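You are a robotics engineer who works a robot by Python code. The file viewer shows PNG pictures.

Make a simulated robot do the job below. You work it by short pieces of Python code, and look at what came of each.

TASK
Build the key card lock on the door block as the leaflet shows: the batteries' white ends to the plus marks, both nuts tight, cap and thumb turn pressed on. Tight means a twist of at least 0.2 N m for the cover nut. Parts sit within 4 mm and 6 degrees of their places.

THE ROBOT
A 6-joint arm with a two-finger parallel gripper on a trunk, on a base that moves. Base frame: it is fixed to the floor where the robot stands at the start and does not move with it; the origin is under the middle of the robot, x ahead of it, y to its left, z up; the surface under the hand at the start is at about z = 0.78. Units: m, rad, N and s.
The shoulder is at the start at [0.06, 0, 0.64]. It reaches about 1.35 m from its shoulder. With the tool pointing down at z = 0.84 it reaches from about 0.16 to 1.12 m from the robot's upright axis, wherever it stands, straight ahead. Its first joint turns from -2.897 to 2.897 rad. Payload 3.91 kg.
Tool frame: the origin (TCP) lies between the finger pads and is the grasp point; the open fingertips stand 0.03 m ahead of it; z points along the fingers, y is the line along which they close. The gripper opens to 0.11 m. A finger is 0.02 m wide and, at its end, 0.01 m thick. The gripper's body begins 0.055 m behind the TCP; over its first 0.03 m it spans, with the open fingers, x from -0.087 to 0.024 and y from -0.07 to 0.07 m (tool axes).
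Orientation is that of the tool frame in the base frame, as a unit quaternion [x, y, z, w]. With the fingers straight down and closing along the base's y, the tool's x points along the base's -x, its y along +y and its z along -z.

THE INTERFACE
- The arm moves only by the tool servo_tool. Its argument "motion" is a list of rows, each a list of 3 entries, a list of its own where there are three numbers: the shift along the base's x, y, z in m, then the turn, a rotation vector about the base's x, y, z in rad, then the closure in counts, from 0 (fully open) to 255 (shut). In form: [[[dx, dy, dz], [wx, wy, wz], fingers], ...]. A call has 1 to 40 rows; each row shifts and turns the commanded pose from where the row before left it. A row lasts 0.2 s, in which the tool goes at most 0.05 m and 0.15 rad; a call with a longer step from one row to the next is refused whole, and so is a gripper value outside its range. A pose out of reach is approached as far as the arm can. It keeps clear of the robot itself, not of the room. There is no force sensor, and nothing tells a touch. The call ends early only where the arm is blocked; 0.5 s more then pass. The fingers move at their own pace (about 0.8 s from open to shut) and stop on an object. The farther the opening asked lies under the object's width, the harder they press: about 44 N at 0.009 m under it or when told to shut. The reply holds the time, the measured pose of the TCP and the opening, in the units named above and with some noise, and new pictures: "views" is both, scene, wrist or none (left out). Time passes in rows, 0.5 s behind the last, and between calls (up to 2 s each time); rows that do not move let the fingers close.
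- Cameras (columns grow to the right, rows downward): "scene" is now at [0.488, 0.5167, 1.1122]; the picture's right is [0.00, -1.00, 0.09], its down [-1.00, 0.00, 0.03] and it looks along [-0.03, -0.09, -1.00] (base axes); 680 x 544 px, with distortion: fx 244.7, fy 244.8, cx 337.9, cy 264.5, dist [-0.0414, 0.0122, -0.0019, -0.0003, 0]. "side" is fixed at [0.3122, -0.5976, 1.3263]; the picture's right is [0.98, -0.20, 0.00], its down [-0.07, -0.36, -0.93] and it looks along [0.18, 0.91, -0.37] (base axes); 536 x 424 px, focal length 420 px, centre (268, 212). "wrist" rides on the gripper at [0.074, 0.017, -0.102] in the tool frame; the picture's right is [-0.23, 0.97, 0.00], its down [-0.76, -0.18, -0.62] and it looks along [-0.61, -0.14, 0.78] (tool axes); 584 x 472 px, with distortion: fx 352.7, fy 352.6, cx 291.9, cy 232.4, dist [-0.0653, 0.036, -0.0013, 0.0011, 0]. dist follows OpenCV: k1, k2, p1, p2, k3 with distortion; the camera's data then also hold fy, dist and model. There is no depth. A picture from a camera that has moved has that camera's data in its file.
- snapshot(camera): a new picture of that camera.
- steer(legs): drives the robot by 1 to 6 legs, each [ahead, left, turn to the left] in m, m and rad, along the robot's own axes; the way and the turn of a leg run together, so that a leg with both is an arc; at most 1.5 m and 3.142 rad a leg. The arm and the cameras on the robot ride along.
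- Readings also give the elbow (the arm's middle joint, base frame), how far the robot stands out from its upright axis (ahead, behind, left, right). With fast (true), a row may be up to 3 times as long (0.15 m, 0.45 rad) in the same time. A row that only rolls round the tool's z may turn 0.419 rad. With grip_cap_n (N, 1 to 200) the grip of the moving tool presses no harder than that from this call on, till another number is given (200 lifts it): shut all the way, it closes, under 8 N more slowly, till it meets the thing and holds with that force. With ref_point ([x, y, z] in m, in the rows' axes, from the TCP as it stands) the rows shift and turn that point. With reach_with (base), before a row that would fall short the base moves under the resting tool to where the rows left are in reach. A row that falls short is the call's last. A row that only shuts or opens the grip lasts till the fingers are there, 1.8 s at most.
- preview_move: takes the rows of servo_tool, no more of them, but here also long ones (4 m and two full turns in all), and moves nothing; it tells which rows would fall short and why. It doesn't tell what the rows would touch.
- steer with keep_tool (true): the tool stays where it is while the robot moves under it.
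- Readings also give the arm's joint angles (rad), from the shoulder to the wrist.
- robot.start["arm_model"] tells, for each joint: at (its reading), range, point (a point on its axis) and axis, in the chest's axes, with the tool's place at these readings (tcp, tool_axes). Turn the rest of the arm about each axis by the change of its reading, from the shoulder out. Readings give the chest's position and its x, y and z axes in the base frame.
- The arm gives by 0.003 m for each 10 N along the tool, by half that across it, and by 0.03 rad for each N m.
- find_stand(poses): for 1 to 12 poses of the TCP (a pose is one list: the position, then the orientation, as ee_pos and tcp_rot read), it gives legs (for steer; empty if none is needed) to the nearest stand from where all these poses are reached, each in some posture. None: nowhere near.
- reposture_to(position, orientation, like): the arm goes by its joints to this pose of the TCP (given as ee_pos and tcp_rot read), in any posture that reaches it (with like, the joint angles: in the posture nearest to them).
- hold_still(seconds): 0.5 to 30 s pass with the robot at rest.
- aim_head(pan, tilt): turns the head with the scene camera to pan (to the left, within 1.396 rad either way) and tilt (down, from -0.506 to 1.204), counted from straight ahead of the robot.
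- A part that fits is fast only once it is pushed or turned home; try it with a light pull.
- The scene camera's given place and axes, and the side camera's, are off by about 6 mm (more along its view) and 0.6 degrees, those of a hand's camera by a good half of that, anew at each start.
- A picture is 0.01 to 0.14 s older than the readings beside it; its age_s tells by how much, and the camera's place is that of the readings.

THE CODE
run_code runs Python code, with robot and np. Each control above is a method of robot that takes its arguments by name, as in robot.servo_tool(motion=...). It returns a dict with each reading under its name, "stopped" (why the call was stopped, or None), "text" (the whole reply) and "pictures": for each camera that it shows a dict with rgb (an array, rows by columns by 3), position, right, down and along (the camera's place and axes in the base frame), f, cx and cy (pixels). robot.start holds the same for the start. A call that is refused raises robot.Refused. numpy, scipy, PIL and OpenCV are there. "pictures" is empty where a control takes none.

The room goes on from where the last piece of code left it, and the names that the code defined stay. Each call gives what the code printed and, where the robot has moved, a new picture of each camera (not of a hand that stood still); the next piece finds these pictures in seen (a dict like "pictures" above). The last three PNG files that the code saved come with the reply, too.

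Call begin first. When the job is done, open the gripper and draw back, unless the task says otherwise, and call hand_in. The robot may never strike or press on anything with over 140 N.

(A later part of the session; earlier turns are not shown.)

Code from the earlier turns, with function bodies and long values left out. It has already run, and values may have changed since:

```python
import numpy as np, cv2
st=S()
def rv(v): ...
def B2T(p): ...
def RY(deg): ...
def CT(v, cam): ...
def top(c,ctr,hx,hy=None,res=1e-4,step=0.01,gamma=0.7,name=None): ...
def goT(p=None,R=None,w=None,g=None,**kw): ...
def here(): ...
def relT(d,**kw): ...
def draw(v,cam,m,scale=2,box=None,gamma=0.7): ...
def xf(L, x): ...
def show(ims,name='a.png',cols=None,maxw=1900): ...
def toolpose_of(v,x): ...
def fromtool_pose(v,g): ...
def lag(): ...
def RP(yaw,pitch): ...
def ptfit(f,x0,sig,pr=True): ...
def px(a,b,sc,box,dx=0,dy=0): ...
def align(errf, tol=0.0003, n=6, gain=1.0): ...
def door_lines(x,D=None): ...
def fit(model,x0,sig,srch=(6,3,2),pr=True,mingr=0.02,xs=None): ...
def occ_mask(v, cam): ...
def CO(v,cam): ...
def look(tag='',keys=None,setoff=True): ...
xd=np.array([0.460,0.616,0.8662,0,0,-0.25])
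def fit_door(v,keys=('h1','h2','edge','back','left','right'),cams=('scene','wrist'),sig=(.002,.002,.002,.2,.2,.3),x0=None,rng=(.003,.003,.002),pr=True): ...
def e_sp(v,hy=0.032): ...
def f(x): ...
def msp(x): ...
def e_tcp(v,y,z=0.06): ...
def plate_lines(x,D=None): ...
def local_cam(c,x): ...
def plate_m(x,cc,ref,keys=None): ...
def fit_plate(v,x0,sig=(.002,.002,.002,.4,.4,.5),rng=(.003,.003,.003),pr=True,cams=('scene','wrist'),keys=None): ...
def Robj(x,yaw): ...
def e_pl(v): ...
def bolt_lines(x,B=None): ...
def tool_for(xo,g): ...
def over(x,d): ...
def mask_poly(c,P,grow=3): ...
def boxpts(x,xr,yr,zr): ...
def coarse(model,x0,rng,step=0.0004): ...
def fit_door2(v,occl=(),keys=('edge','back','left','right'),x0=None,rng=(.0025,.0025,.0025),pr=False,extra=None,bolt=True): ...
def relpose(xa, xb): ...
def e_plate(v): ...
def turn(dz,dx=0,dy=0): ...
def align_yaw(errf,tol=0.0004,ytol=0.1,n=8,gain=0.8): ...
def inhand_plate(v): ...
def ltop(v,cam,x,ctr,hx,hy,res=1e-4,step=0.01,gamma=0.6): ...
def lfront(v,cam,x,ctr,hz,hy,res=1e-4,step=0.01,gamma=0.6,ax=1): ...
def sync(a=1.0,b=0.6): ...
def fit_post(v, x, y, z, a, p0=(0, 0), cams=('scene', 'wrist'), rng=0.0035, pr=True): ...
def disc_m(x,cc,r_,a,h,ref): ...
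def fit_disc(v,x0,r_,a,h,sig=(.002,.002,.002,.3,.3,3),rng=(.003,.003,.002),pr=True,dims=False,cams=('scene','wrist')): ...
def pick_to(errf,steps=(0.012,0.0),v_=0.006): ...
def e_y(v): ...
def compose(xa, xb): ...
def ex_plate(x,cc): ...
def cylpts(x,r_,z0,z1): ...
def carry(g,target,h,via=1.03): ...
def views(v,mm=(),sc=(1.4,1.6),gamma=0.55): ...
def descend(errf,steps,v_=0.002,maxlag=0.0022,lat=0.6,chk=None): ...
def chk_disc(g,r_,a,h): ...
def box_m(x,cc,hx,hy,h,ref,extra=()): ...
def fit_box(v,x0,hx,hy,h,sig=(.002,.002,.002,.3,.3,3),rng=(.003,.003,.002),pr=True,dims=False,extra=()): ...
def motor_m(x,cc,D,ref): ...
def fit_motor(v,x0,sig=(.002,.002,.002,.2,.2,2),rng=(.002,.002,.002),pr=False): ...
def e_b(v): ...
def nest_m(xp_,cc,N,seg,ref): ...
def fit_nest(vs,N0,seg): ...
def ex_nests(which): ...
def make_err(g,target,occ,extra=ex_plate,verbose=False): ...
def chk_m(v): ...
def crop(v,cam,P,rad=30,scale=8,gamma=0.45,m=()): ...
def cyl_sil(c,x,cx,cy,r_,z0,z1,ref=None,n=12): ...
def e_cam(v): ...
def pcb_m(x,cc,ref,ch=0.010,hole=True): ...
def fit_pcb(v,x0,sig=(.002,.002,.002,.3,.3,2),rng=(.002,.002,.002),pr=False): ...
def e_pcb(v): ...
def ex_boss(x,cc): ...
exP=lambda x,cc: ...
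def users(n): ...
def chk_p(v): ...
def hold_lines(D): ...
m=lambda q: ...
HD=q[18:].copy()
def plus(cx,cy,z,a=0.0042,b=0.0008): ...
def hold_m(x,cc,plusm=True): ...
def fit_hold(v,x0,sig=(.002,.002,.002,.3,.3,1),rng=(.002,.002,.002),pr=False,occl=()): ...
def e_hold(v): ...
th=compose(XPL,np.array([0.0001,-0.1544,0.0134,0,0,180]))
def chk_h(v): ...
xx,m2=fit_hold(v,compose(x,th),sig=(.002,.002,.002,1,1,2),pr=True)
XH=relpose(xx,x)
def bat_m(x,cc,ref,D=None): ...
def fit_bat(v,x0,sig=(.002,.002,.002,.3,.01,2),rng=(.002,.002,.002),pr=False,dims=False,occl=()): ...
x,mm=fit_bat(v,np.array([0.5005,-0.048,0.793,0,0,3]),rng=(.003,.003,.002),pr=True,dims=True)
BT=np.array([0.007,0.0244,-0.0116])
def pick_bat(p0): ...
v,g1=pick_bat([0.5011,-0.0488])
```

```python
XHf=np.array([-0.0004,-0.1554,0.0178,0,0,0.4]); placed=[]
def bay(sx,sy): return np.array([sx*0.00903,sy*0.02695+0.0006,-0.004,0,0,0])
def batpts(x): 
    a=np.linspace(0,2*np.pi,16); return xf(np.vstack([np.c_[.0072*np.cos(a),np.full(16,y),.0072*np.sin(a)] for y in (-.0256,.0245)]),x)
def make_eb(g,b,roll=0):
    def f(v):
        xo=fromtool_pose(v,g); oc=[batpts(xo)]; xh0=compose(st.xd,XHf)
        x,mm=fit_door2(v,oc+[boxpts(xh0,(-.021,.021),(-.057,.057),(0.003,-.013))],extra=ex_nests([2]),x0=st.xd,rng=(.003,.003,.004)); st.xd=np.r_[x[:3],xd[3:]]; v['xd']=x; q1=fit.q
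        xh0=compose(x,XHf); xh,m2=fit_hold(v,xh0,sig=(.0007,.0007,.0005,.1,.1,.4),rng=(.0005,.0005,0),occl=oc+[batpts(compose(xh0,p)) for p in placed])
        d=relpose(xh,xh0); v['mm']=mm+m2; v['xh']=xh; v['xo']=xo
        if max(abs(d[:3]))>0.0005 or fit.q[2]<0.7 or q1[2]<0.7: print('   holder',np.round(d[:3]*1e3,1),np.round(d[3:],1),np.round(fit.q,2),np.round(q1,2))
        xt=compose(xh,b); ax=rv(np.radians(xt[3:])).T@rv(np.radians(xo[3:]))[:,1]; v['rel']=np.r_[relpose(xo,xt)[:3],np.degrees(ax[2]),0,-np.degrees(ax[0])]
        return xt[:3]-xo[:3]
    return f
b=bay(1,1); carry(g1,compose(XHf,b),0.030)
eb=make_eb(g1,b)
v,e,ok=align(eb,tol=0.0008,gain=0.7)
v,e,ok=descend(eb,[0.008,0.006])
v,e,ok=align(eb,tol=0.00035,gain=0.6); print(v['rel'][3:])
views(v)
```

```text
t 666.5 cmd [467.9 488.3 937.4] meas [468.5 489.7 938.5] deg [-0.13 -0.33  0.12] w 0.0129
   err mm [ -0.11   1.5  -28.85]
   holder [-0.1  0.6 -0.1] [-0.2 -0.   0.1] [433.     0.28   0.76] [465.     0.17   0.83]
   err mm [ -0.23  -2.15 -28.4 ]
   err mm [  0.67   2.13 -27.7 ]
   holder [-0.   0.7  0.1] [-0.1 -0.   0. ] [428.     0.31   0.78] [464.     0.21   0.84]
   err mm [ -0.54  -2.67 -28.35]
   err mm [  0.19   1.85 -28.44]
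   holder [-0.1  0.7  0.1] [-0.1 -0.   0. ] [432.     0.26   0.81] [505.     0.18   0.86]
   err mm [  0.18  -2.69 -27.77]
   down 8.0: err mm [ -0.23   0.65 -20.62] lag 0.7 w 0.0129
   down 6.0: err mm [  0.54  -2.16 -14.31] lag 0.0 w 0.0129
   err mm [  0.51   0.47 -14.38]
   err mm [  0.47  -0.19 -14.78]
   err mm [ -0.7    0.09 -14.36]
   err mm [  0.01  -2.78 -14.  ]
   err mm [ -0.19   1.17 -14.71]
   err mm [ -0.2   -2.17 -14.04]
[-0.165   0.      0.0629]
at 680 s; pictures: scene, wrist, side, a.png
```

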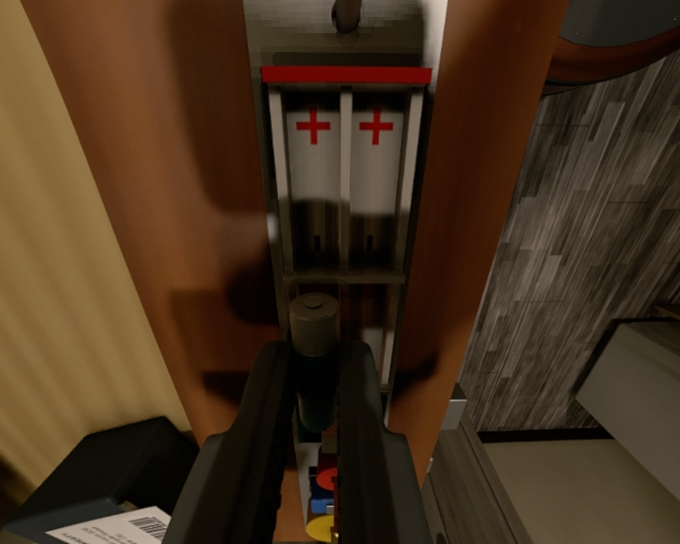

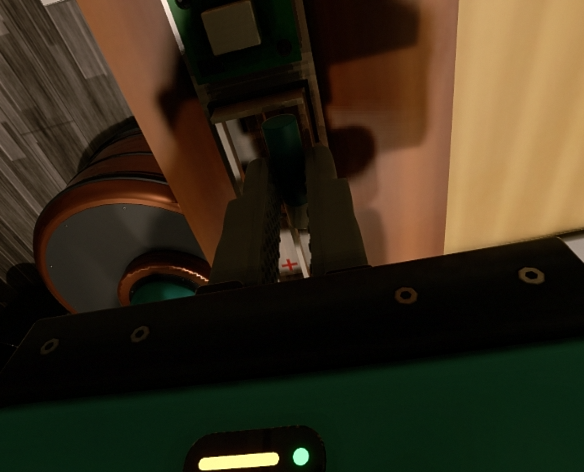

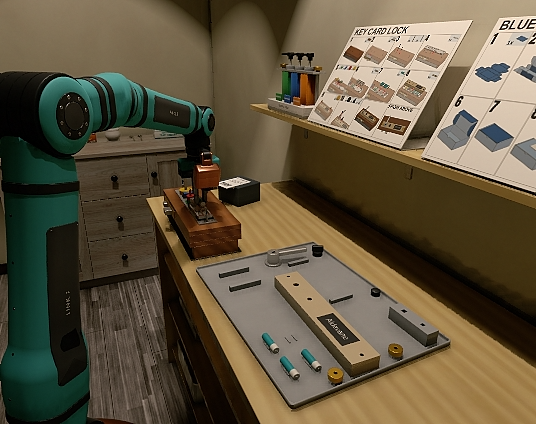

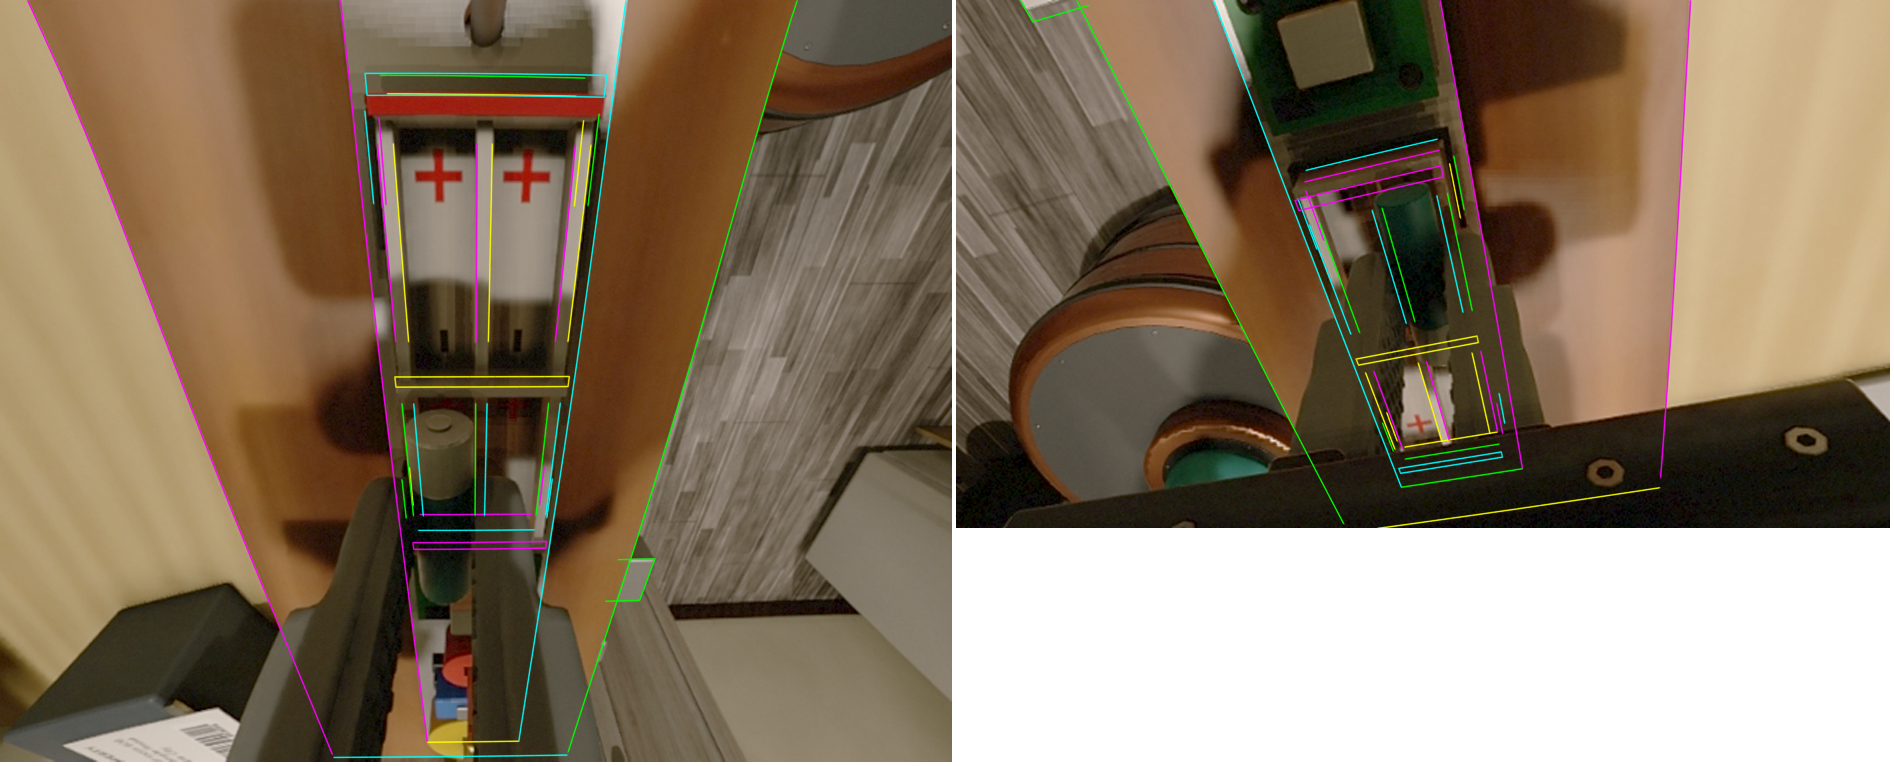

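```python
vt=v
def hold_m2(x,cc,PY):
    # frame: red end toward -y
    Ls=hold_lines(HD)+[plus(s_*0.00903,yy,-0.0109,0.0049,0.00095) for s_ in (1,-1) for yy in PY]
    return [(c,xf(L,x)) for c in cc for L in Ls]
xo=fromtool_pose(v,g1); cc=[CO(v,cam) for cam in ('scene','wrist')]
for c in cc: mask_poly(c,batpts(xo))
x0=compose(v['xd'],XHf)
m=lambda x:hold_m2(x[:6],cc,(x[6],0.0095))
x=coarse(m,np.r_[x0,-0.0445],(.002,.004,.002),0.0005); x=fit(m,x,[.002,.002,.002,.15,.15,.5,.001],srch=(3,2,2)); mm=m(x); print(np.round((compose(x[:6],b)[:3]-xo[:3])*1e3,2))
show([draw(v,'scene',mm,8,'auto',0.5),draw(v,'wrist',mm,8,'auto',0.4)])
```

```text
fit n 644 med px 0.22 inl 0.84 x [ 0.4586  0.4611  0.886  -0.3107  0.0965  0.2274 -0.0442]
[ -0.23   0.45 -14.17]
at 680 s; pictures: a.png
```

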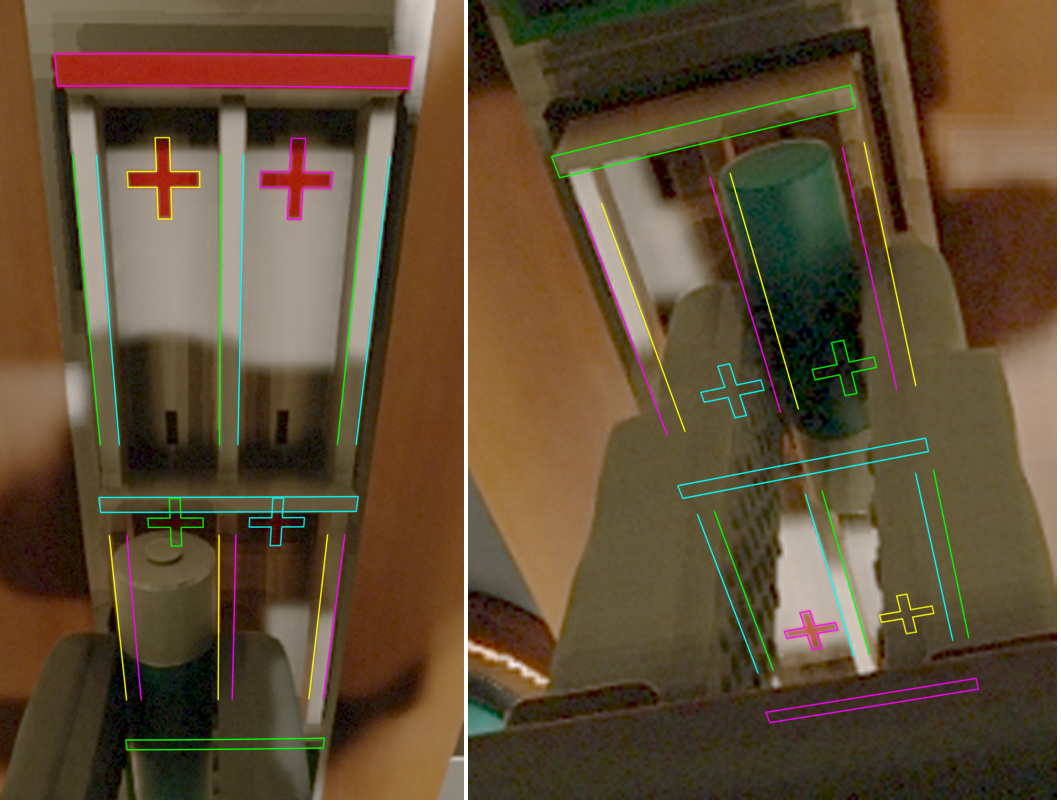

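```python
st.xh=x[:6].copy()
def bay(sx,sy): return np.array([sx*0.00903,sy*0.02685+0.0006,-0.004,0,0,0])
def loc_hold(v,oc=(),rng=(.002,.0035,.002)):
    cc=[CO(v,cam) for cam in ('scene','wrist')]; x0=np.r_[st.xh[:3],0,0,0.2]
    for c in cc:
        for P in list(oc)+[batpts(compose(x0,p)) for p in placed]: mask_poly(c,P)
    m=lambda x:hold_m2(x,cc,(-0.0442,0.0095))
    x=coarse(m,x0,rng,0.0005); x=fit(m,x,[.002,.002,.002,.2,.2,.5],srch=(3,2,2),pr=False); st.xh=x; v['mm']=m(x); v['xh']=x
    if fit.q[2]<0.72: print('   q',np.round(fit.q,2))
    return x
def make_eb(g,b):
    def f(v):
        xo=fromtool_pose(v,g); xh=loc_hold(v,[batpts(xo)]); v['xo']=xo
        xt=compose(xh,b); ax=rv(np.radians(xt[3:])).T@rv(np.radians(xo[3:]))[:,1]; v['rel']=np.r_[relpose(xo,xt)[:3],np.degrees(ax[2]),0,-np.degrees(ax[0])]
        return xt[:3]-xo[:3]
    return f
def make_cb(g):
    def f(v):
        x0=fromtool_pose(v,g); x,mm=fit_bat(v,x0,sig=(.001,.001,.001,3,.01,2),rng=(0,.001,.001)); q=relpose(x,x0); v['mh']=mm
        bad=abs(q[2])>0.001 or abs(q[3])>2
        if bad or abs(q[3])>0.8 or max(abs(q[:3]))>0.0004: print('   in hand',np.round(q[:3]*1e3,1),np.round(q[3:],1))
        return not bad
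    return f
b=bay(1,1); eb=make_eb(g1,b); cb=make_cb(g1)
v,e,ok=align(eb,tol=0.00035,gain=0.6)
v,e,ok=descend(eb,[0.0025,0.002,0.002,0.002],chk=cb,lat=0.5)
if ok: v,e,ok=descend(eb,[-e[2]-0.0028],chk=cb,lat=0.5)
show([draw(v,'scene',v['mm']+v['mh'],8,'auto',0.5),draw(v,'wrist',v['mm']+v['mh'],8,'auto',0.4)])
```

```text
err mm [ -0.25   0.37 -14.16]
   err mm [ -0.26   0.38 -14.18]
   err mm [  0.76  -0.32 -14.48]
   err mm [  0.56   0.02 -14.04]
   err mm [ -0.43   0.6  -14.04]
   err mm [ -0.53  -0.08 -13.51]
   down 2.5: err mm [ -0.67  -0.78 -11.26] lag 0.3 w 0.0129
   down 2.0: err mm [ 0.39 -0.34 -9.45] lag 0.4 w 0.0129
   down 2.0: err mm [ 0.25  0.3  -8.08] lag 0.8 w 0.0129
   down 2.0: err mm [ 0.13 -0.2  -6.38] lag 0.7 w 0.0129
   down 3.6: err mm [-0.05 -0.26 -4.69] lag 1.9 w 0.0129
at 691 s; pictures: scene, wrist, side, a.png
```

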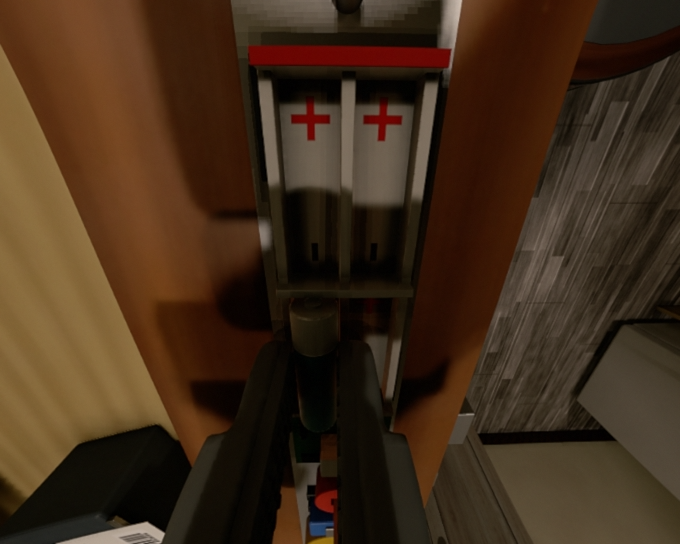

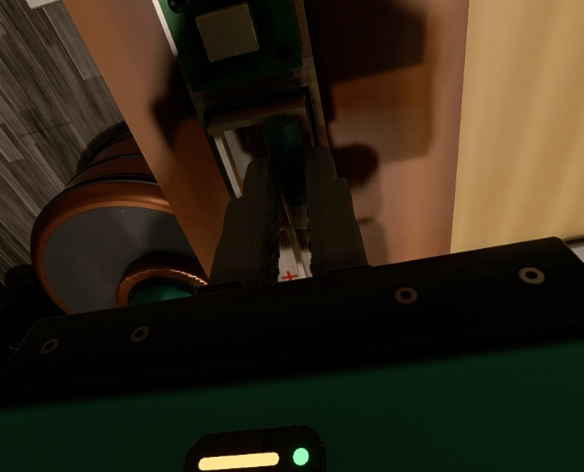

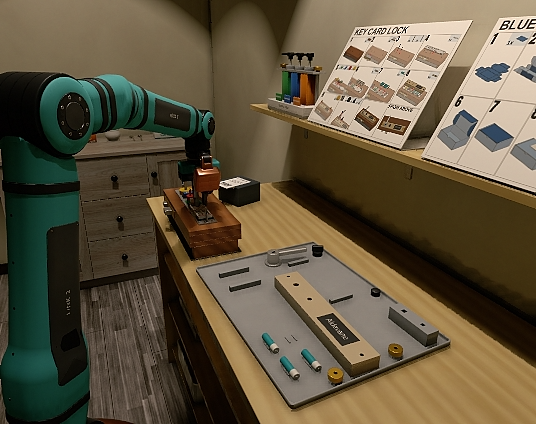

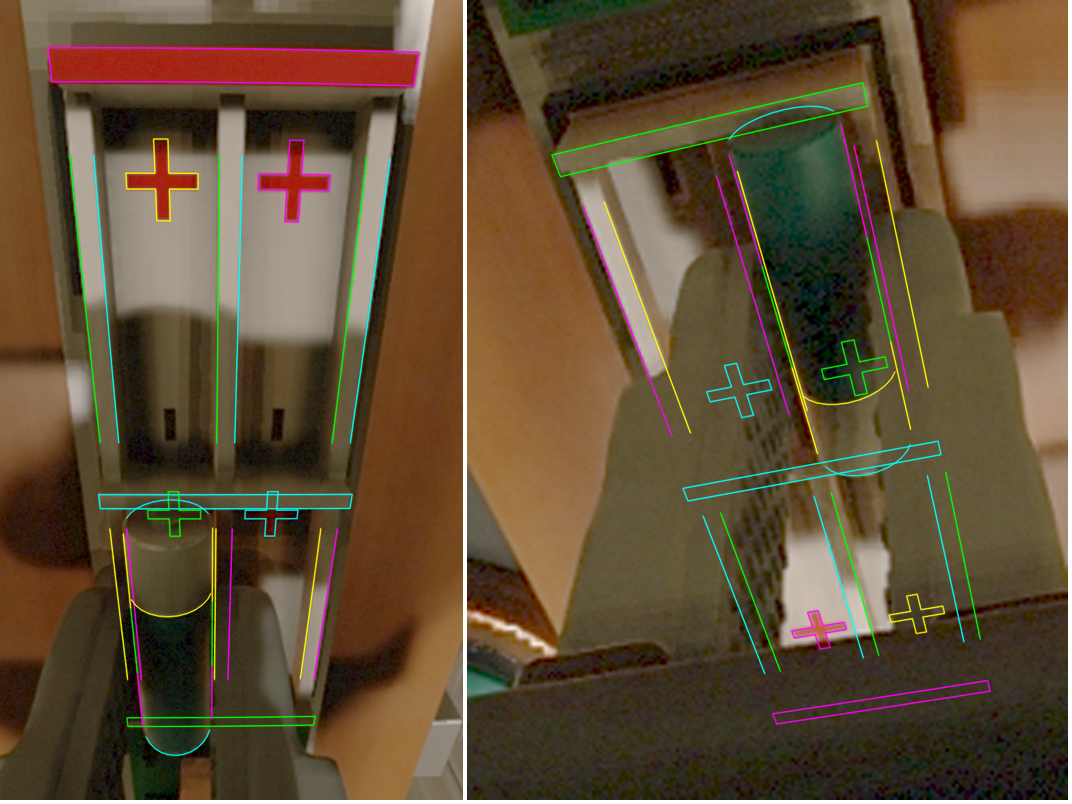

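```python
print(np.round(lag()*1e3,1))
relT([0,0,-0.001],v=0.001,wait=2,q=True); v=look(); e=eb(v); print(np.round(e*1e3,2),np.round(lag()*1e3,1),cb(v), v['w'])
P=xf([[0.009,0.027,-0.002]],v['xh'])[0]
show([crop(v,'scene',P,rad=75,scale=6,gamma=0.4),crop(v,'wrist',P,rad=75,scale=6,gamma=0.35)])
```

```text
[1.2 2.8 3.5]
[-0.02 -0.2  -4.4 ] [0.8 2.6 4.3] True 0.0129
at 692 s; pictures: scene, wrist, side, a.png
```

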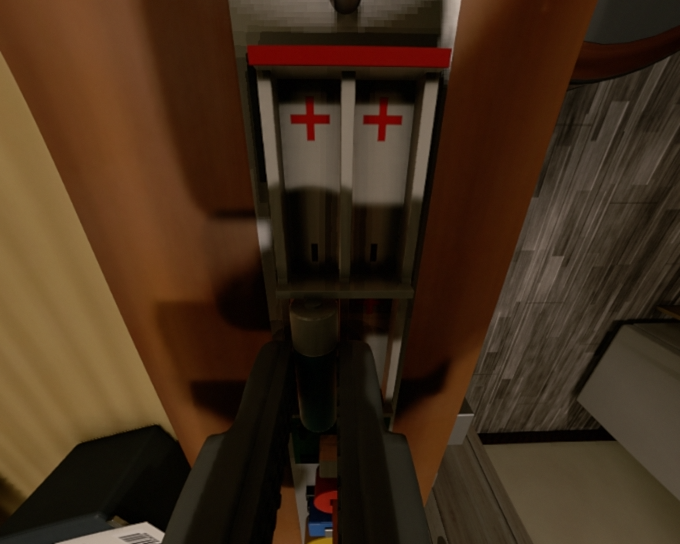

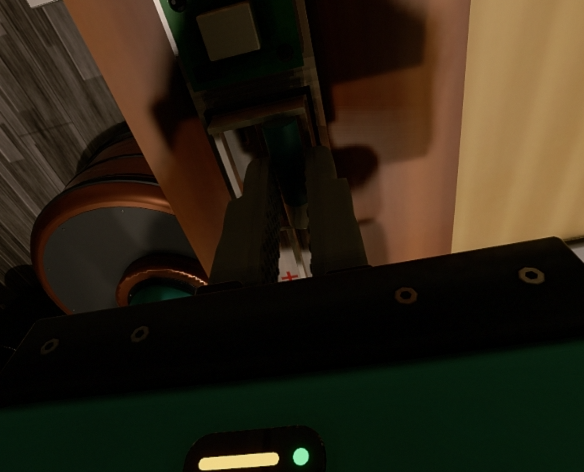

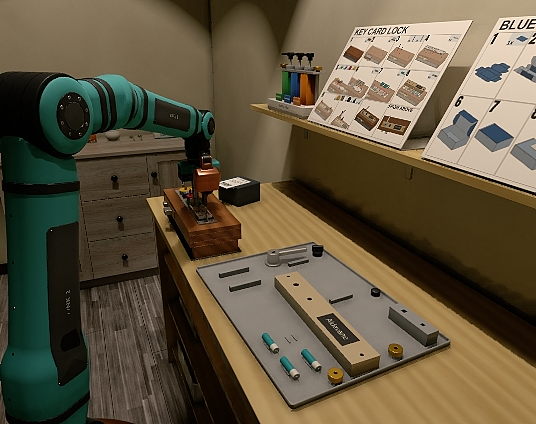

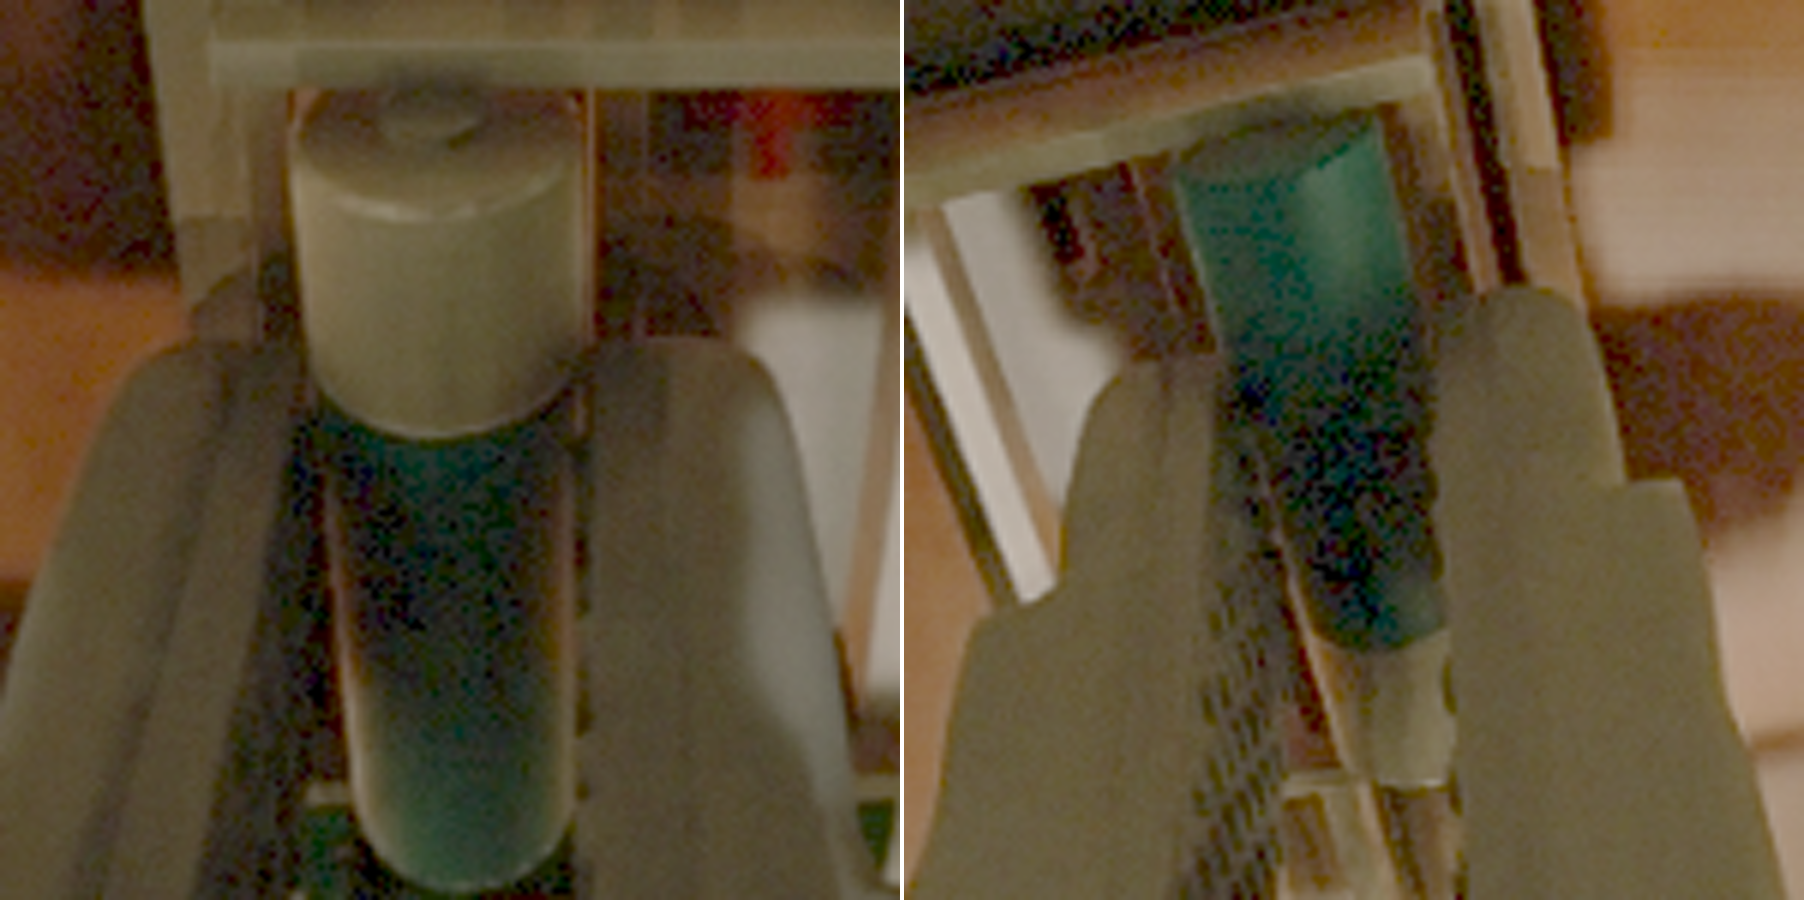

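```python
relT([0,0,0.003],v=0.0015,wait=2,q=True); v=look(); e=eb(v); print(np.round(e*1e3,2),np.round(lag()*1e3,1))
goT(w=0.019,wait=4)
v=look(); xh=loc_hold(v,[batpts(compose(st.xh,b))]); x,m2=fit_bat(v,compose(xh,b+[0,0,0.002,0,0,0]),sig=(.001,.001,.003,3,.01,2),rng=(.001,.001,.004),pr=True); print(np.round(relpose(x,compose(xh,b))*[1e3,1e3,1e3,1,1,1],2))
relT([0,0,0.025],v=0.006,wait=2)
v=look(); xh=loc_hold(v,[batpts(compose(st.xh,b))]); x,m2=fit_bat(v,compose(xh,b+[0,0,0.002,0,0,0]),sig=(.001,.001,.003,3,.01,2),rng=(.001,.001,.004),pr=True); print(np.round(relpose(x,compose(xh,b))*[1e3,1e3,1e3,1,1,1],2))
show([draw(v,'scene',v['mm']+m2,8,'auto',0.5),draw(v,'wrist',v['mm']+m2,8,'auto',0.4)])
```

```text
[ 0.01 -0.26 -4.38] [1.  3.  1.3]
t 694.3 cmd [467.9 488.5 913.3] meas [469.5 490.2 913.5] deg [-0.22  0.34  0.11] w 0.0188
fit n 311 med px 0.54 inl 0.6 x [ 0.4673  0.4886  0.8866  0.2403  0.0317 -0.2434]
[-0.33  0.2   4.57  0.53  0.   -0.25]
t 696.1 cmd [467.9 488.5 938.3] meas [468.8 490.7 939.4] deg [-0.22  0.34  0.11] w 0.0188
fit n 340 med px 0.29 inl 0.81 x [ 0.4681  0.4883  0.8866  0.368  -0.0281 -0.0733]
[-0.34  0.18  4.48  0.39  0.    0.03]
at 696 s; pictures: scene, wrist, side, a.png
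```

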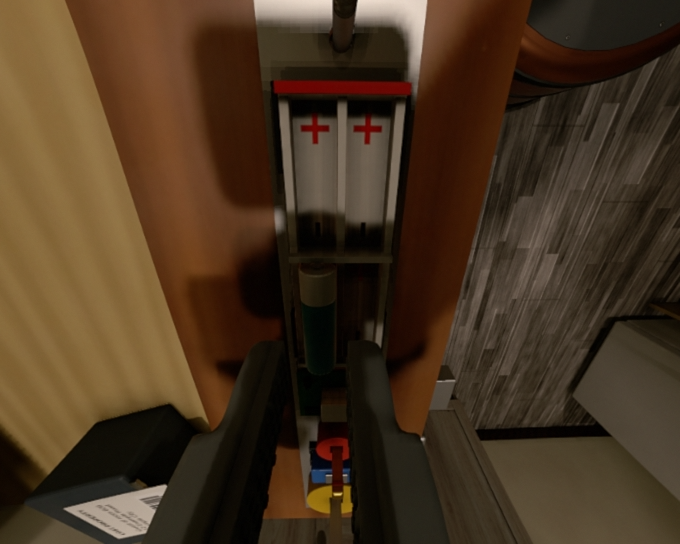

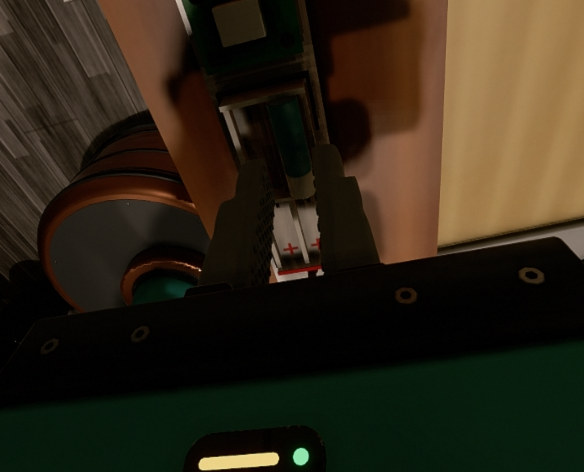

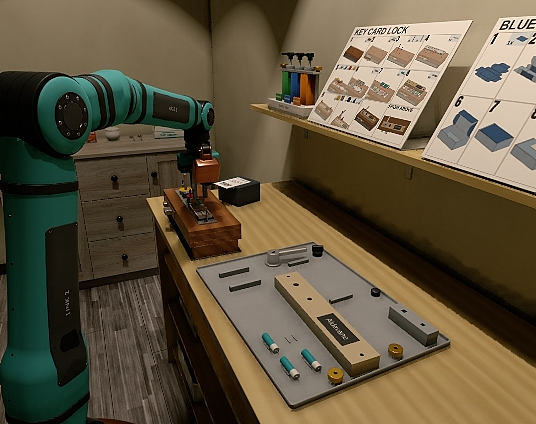

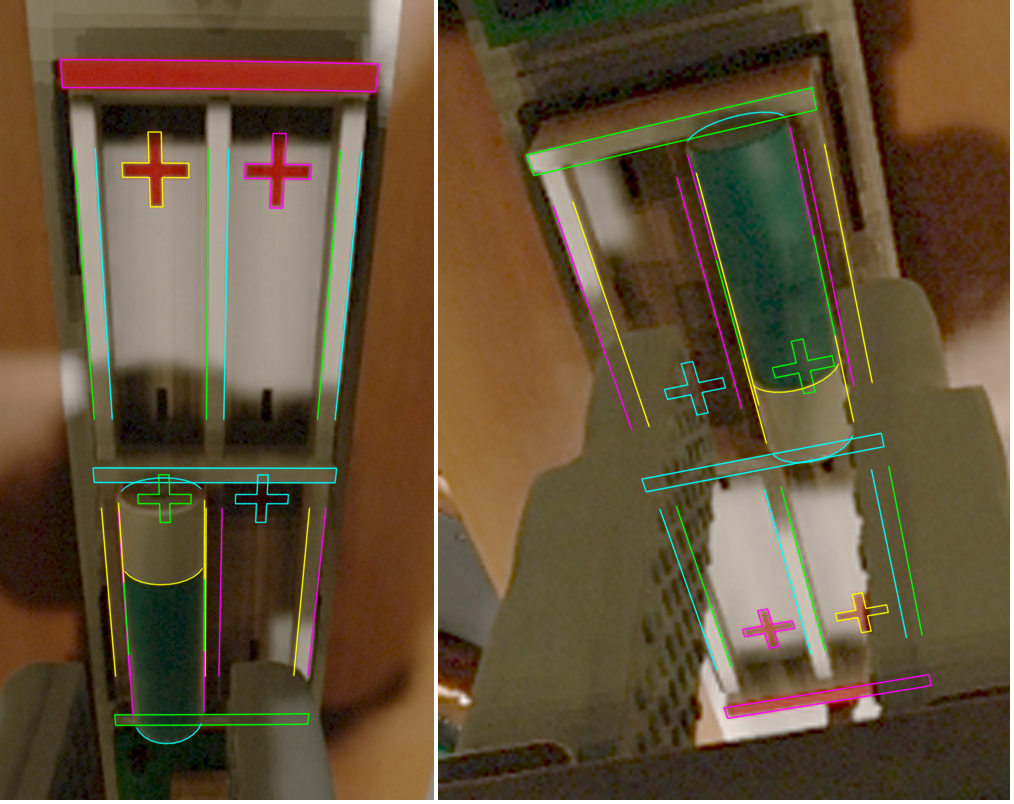

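```python
goT(g=255,wait=3,grip_cap_n=15)
gt=(np.array([0,0,0.0293+0.007]),g1[1])   # a battery touching the fingertips
def e_tip(v):
    xh=loc_hold(v,[batpts(compose(st.xh,b+[0,0,0.003,0,0,0]))]); return compose(xh,b)[:3]-fromtool_pose(v,gt)[:3]
v=look(); e=e_tip(v); print(np.round(e*1e3,1))
relT(e+[0,0,0.008],v=0.004,wait=2,q=True); v=look(); e=e_tip(v); print(np.round(e*1e3,1))
z=e[2]
for k in range(8):
    relT([e[0]*.4 if k<2 else 0,e[1]*.4 if k<2 else 0,-0.002],v=0.001,wait=2,q=True); z+=0.002; v=look(); e=e_tip(v)
    print(np.round(e*1e3,2),'compress mm %.1f'%((z-e[2])*1e3))
    if e[2]>-0.001 and z-e[2]>0.003: break
```

```text
t 698.2 cmd [467.9 488.5 938.3] meas [468.9 489.9 938.7] deg [-0.06  0.32  0.12] w 0.0001
[  0.8   0.2 -19.7]
[-0.3 -0.4 -8.4]
[-0.59  0.34 -6.2 ] compress mm -0.2
[-0.07  0.25 -4.48] compress mm 0.1
[ 0.12  0.25 -4.07] compress mm 1.7
[ 0.13  0.19 -3.71] compress mm 3.3
[ 0.21  0.23 -0.83] compress mm 2.5
[0.37 0.28 0.21] compress mm 3.4
at 708 s; pictures: scene, wrist, side
```

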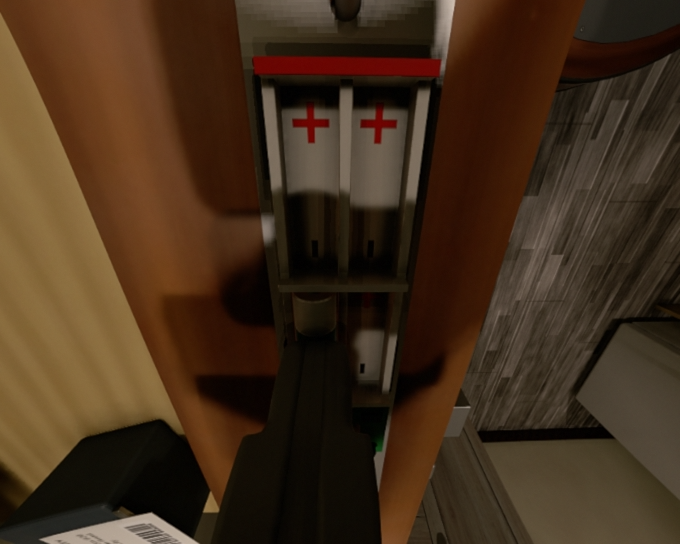

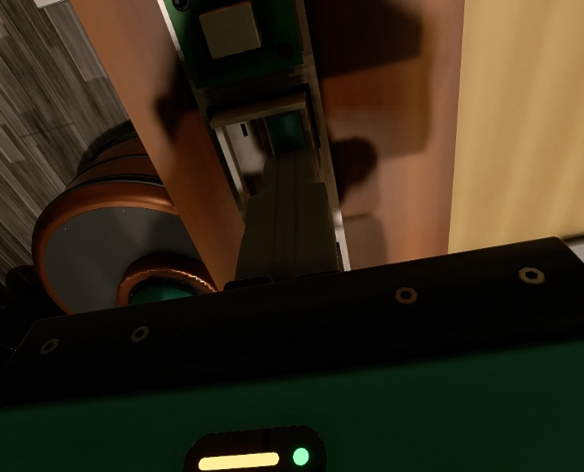

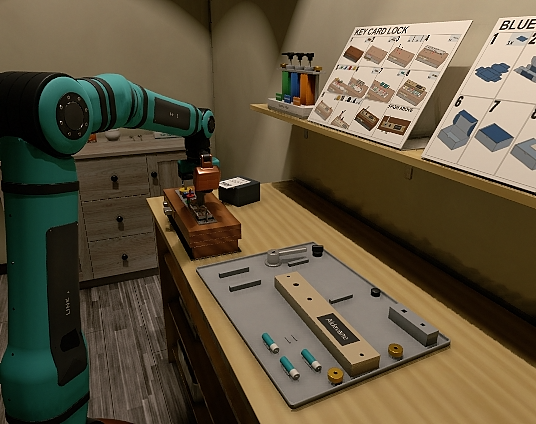

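```python
relT([0,0,-0.0015],v=0.001,wait=2,q=True); v=look(); e=e_tip(v); print(np.round(e*1e3,2))
relT([0,0,0.008],v=0.003,wait=0,q=True)
relT([0,0,0.025],v=0.008,wait=2,w=0.024)
def meas_bat(b):
    v=look(); xh=loc_hold(v,[batpts(compose(st.xh,b))]); x,m2=fit_bat(v,compose(xh,b+[0,0,0.002,0,0,0]),sig=(.001,.001,.003,3,.01,2),rng=(.001,.001,.004),pr=False); r_=relpose(x,compose(xh,b)); print('battery',np.round(r_*[1e3,1e3,1e3,1,1,1],2),np.round(fit.q,2)); v['mh']=m2
    return v,r_
v,r_=meas_bat(b); placed.append(b)
show([draw(v,'scene',v['mm']+v['mh'],8,'auto',0.5),draw(v,'wrist',v['mm']+v['mh'],8,'auto',0.4)])
```

```text
[0.59 0.28 0.33]
t 711.1 cmd [468.3 488.7 946.1] meas [468.2 489.1 945.5] deg [-0.06  0.32  0.03] w 0.0241
battery [ 0.35  0.2  -0.31 -0.32  0.   -0.79] [365.     0.42   0.69]
at 711 s; pictures: scene, wrist, side, a.png
```

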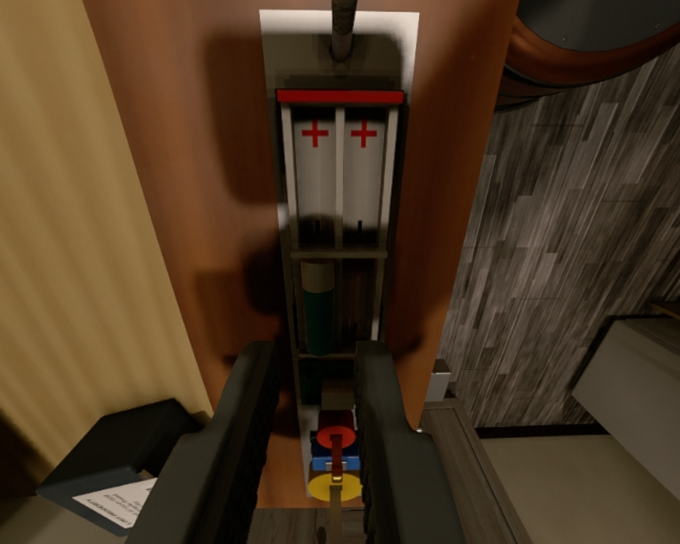

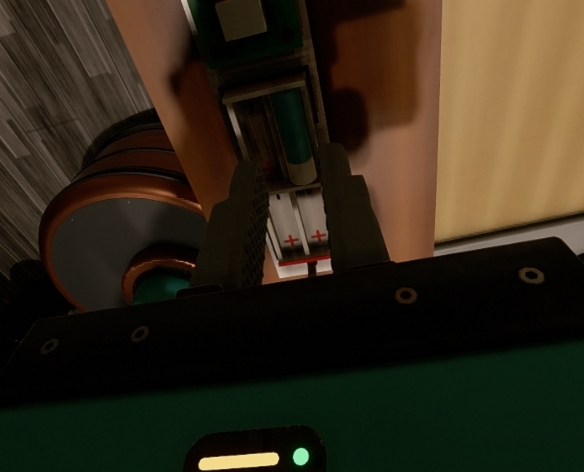

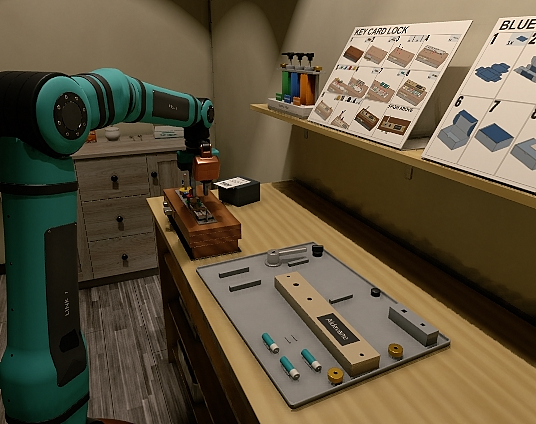

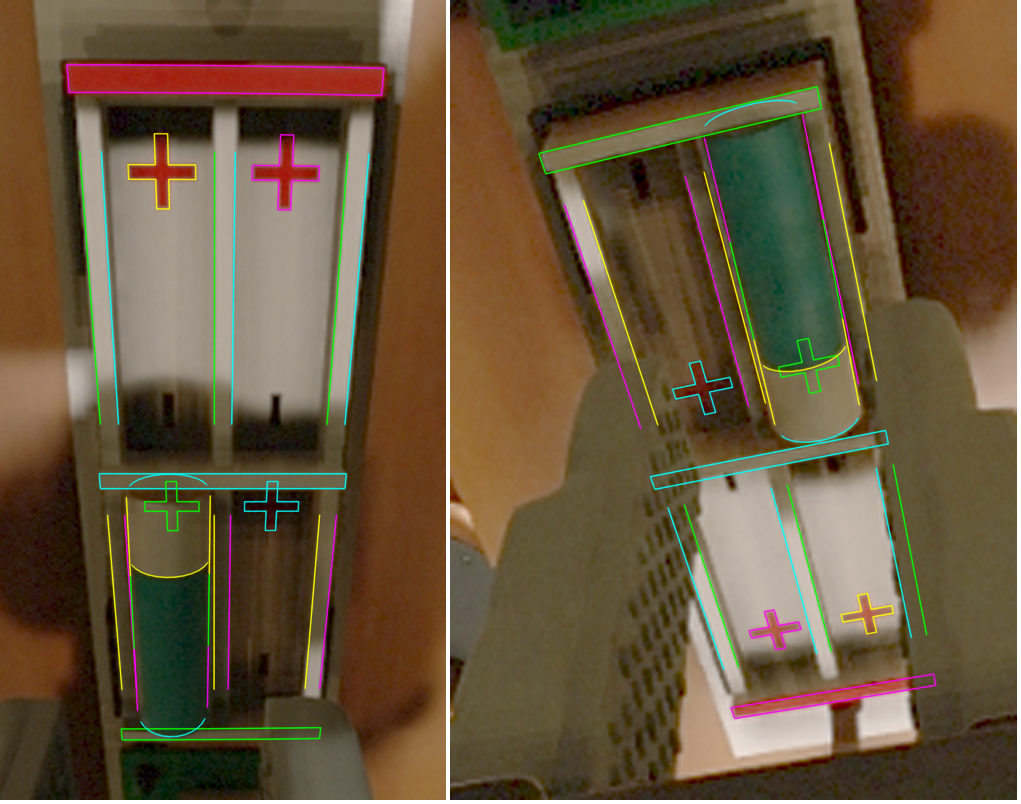

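```python
def fetch_bat(p0):
    a=here(); goT([a[0],a[1]-0.01,1.0],v=0.02,wait=0,q=True)
    goT([0.48,0.2,1.0],RY(-87),v=0.035,wait=0,q=True,w=0.024)
    goT([p0[0],p0[1],0.90],v=0.035,wait=1,q=True); sync()
    goT([p0[0],p0[1],0.848],v=0.015,wait=2,q=True)
    return pick_bat(p0)
def set_bat(g,b,roll=0,hrel=0.0048):
    carry(g,compose(XHf,b+[0,0,0,0,roll,0]),0.030)
    st.xh=compose(xd,XHf)+[0,0.001,0.002,0,0,0]
    v=look(); loc_hold(v,[batpts(fromtool_pose(v,g))],rng=(.004,.005,.003))
    eb=make_eb(g,b); cb=make_cb(g)
    v,e,ok=align(eb,tol=0.0008,gain=0.7); assert ok
    v,e,ok=descend(eb,[0.008,-e[2]-0.008-0.0135]); assert ok
    v,e,ok=align(eb,tol=0.0004,gain=0.55); print('   rot',np.round(v['rel'][3:],2)); assert max(abs(e[:2]))<0.0008 and max(abs(v['rel'][3:]))<1.0
    v,e,ok=descend(eb,[0.0025,0.002,0.002],chk=cb,lat=0.5)
    if ok: v,e,ok=descend(eb,[-e[2]-hrel],chk=cb,lat=0.5)
    return v,e,ok
v,g2=fetch_bat([0.5055,-0.1235])
b=bay(1,-1); v,e,ok=set_bat(g2,b)
show([draw(v,'scene',v['mm']+v['mh'],8,'auto',0.5),draw(v,'wrist',v['mm']+v['mh'],8,'auto',0.4)])
```

```text
err [ -2.5  -1.  -29.6]
   err [ -0.1  -0.2 -11.1]
   q (389, np.float64(0.3261038767604954), np.float64(0.7686375321336761))
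   err [-0.8  0.1 -0.3]
   yaw 2.9807837700915805
   q (393, np.float64(0.3294763483239152), np.float64(0.7531806615776081))
   [-0.8  0.  -0.4]
t 725.6 cmd [ 502.3 -124.7  819. ] meas [ 505.2 -122.6  820.8] deg [ 0.04 -0.15  0.14] w 0.013
t 727.7 cmd [ 502.3 -124.7  871. ] meas [ 502.9 -123.2  870.3] deg [ 0.04 -0.15  0.14] w 0.013
fit n 152 med px 0.15 inl 0.95 x [ 0.5023 -0.125   0.8434  0.178   0.      3.0094]
[-0.27 -0.03 27.58]
t 736.4 cmd [468.1 434.7 937.6] meas [467.4 435.7 937. ] deg [-0.16 -0.13 -0.07] w 0.013
   q [429.     0.33   0.71]
   err mm [  1.82  -0.78 -30.7 ]
   q [436.     0.44   0.67]
   err mm [  0.71  -0.52 -31.43]
   q [433.     0.47   0.63]
   q [427.     0.31   0.71]
   down 8.0: err mm [ -0.49   0.05 -24.1 ] lag -0.1 w 0.013
   down 9.9: err mm [  0.68   1.49 -10.88] lag -3.4 w 0.013
   err mm [  0.59   1.56 -10.83]
   err mm [  0.41   0.21 -10.37]
   err mm [  0.46   0.23 -10.37]
   err mm [ 0.4  -0.49 -9.94]
   err mm [-0.76 -0.13 -9.45]
   err mm [ 0.23  0.17 -9.9 ]
   rot [-0.3   0.    0.55]
   down 2.5: err mm [-1.   -0.21 -7.15] lag -0.3 w 0.013
   q [364.     0.39   0.63]
   down 2.0: err mm [ 0.88  1.43 -2.51] lag -2.8 w 0.013
   down 2.0: err mm [1.66 2.07 0.87] lag -2.8 w 0.013
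   q [333.     0.44   0.66]
   q [366.     0.34   0.68]
   down -5.7: err mm [ 0.17  0.15 -5.76] lag -1.2 w 0.013
at 752 s; pictures: scene, wrist, side, a.png
```

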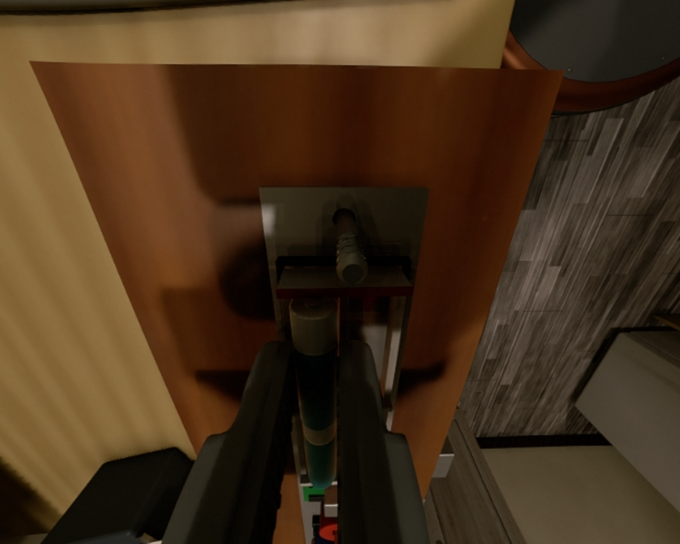

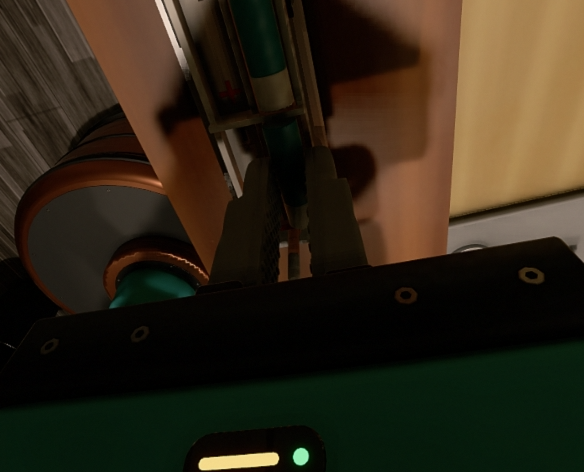

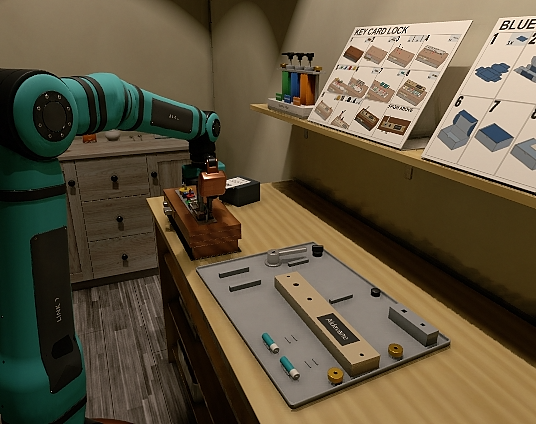

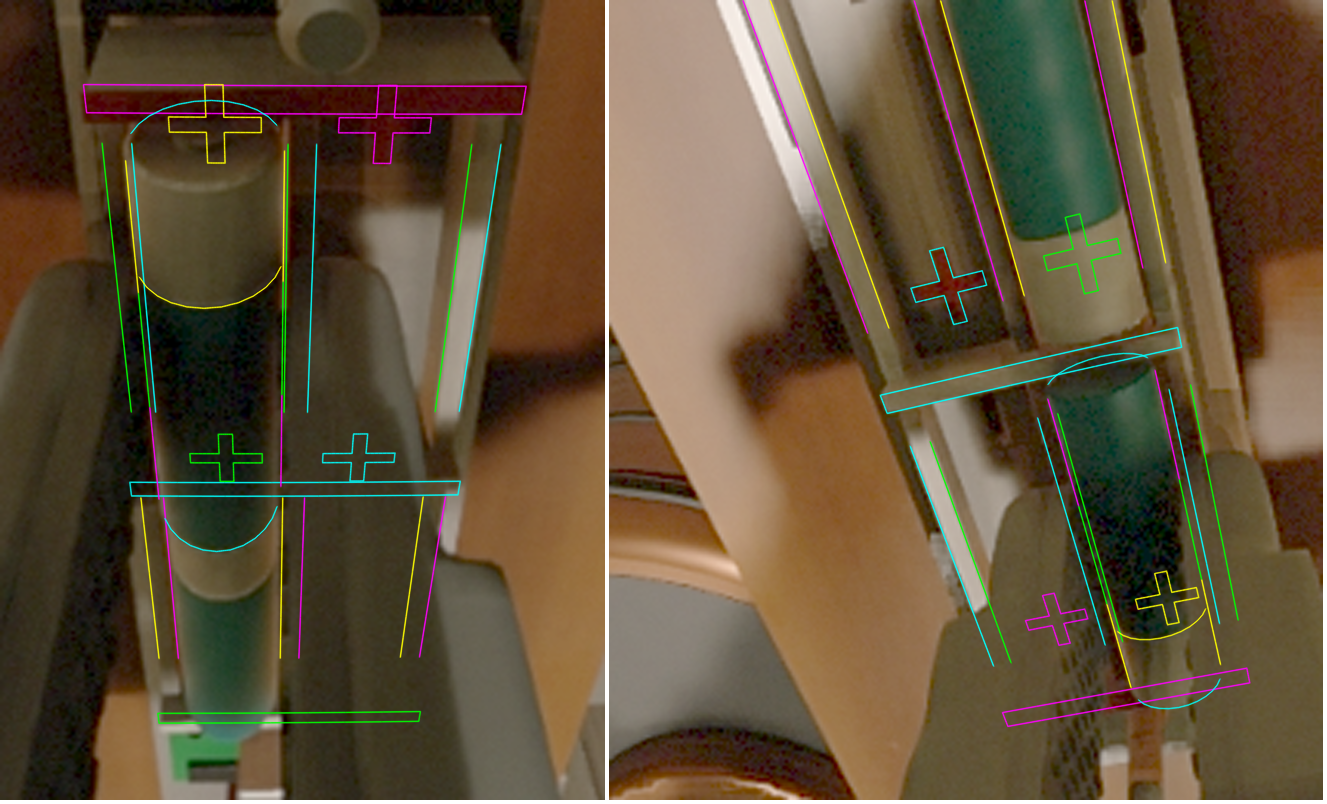

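```python
def loc_hold(v,oc=(),rng=(.002,.003,.002)):
    cc=[CO(v,cam) for cam in ('scene','wrist')]; cd=[CO(v,cam) for cam in ('scene','wrist')]; x0=st.xd; h0=compose(x0,XHf)
    stud=cylpts(compose(x0,np.array([0,-0.2245,0,0,0,0])),0.003,0.004,0.042)
    for c in cc:
        for P in list(oc)+[batpts(compose(h0,p)) for p in placed]+[stud]: mask_poly(c,P)
    for c in cd:
        for P in list(oc)+[boxpts(h0,(-.0196,.0196),(-.0555,.0555),(0.003,-.013)),stud]: mask_poly(c,P)
    def m(x): return hold_m2(compose(x,XHf),cc,(-0.0442,0.0095))+[(c,door_lines(x)[k]) for c in cd for k in ('edge','back','left','right')]+ex_plate(x,cd)
    x=coarse(m,x0,rng,0.0005); x=fit(m,x,[.002,.002,.002,.2,.2,.4],srch=(3,2,2),pr=False); st.xd=np.r_[x[:3],xd[3:]]; st.xh=compose(x,XHf); v['mm']=m(x); v['xh']=st.xh; v['xd']=x
    if fit.q[2]<0.7: print('   q',np.round(fit.q,2))
    return st.xh
eb=make_eb(g2,b); cb=make_cb(g2)
st.xd=np.r_[st.xh[:3]-xf([XHf[:3]],np.r_[0,0,0,xd[3:]])[0],xd[3:]]
for k in range(2):
    v=look(); e=eb(v); print(np.round(e*1e3,2),np.round(v['rel'][3:],2),fit.q,cb(v),np.round(lag()*1e3,1))
views(v,v['mh'])
```

```text
[-0.16 -0.35 -8.34] [-0.03  0.   -0.02] (666, np.float64(0.22520157404560565), np.float64(0.7477477477477478)) True [-1.9  0.4 -0.1]
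[-0.   -0.32 -8.4 ] [0.07 0.   0.02] (706, np.float64(0.21886333815811612), np.float64(0.8002832861189801)) True [-1.9  0.4 -0.1]
at 753 s; pictures: scene, wrist, side, a.png
```

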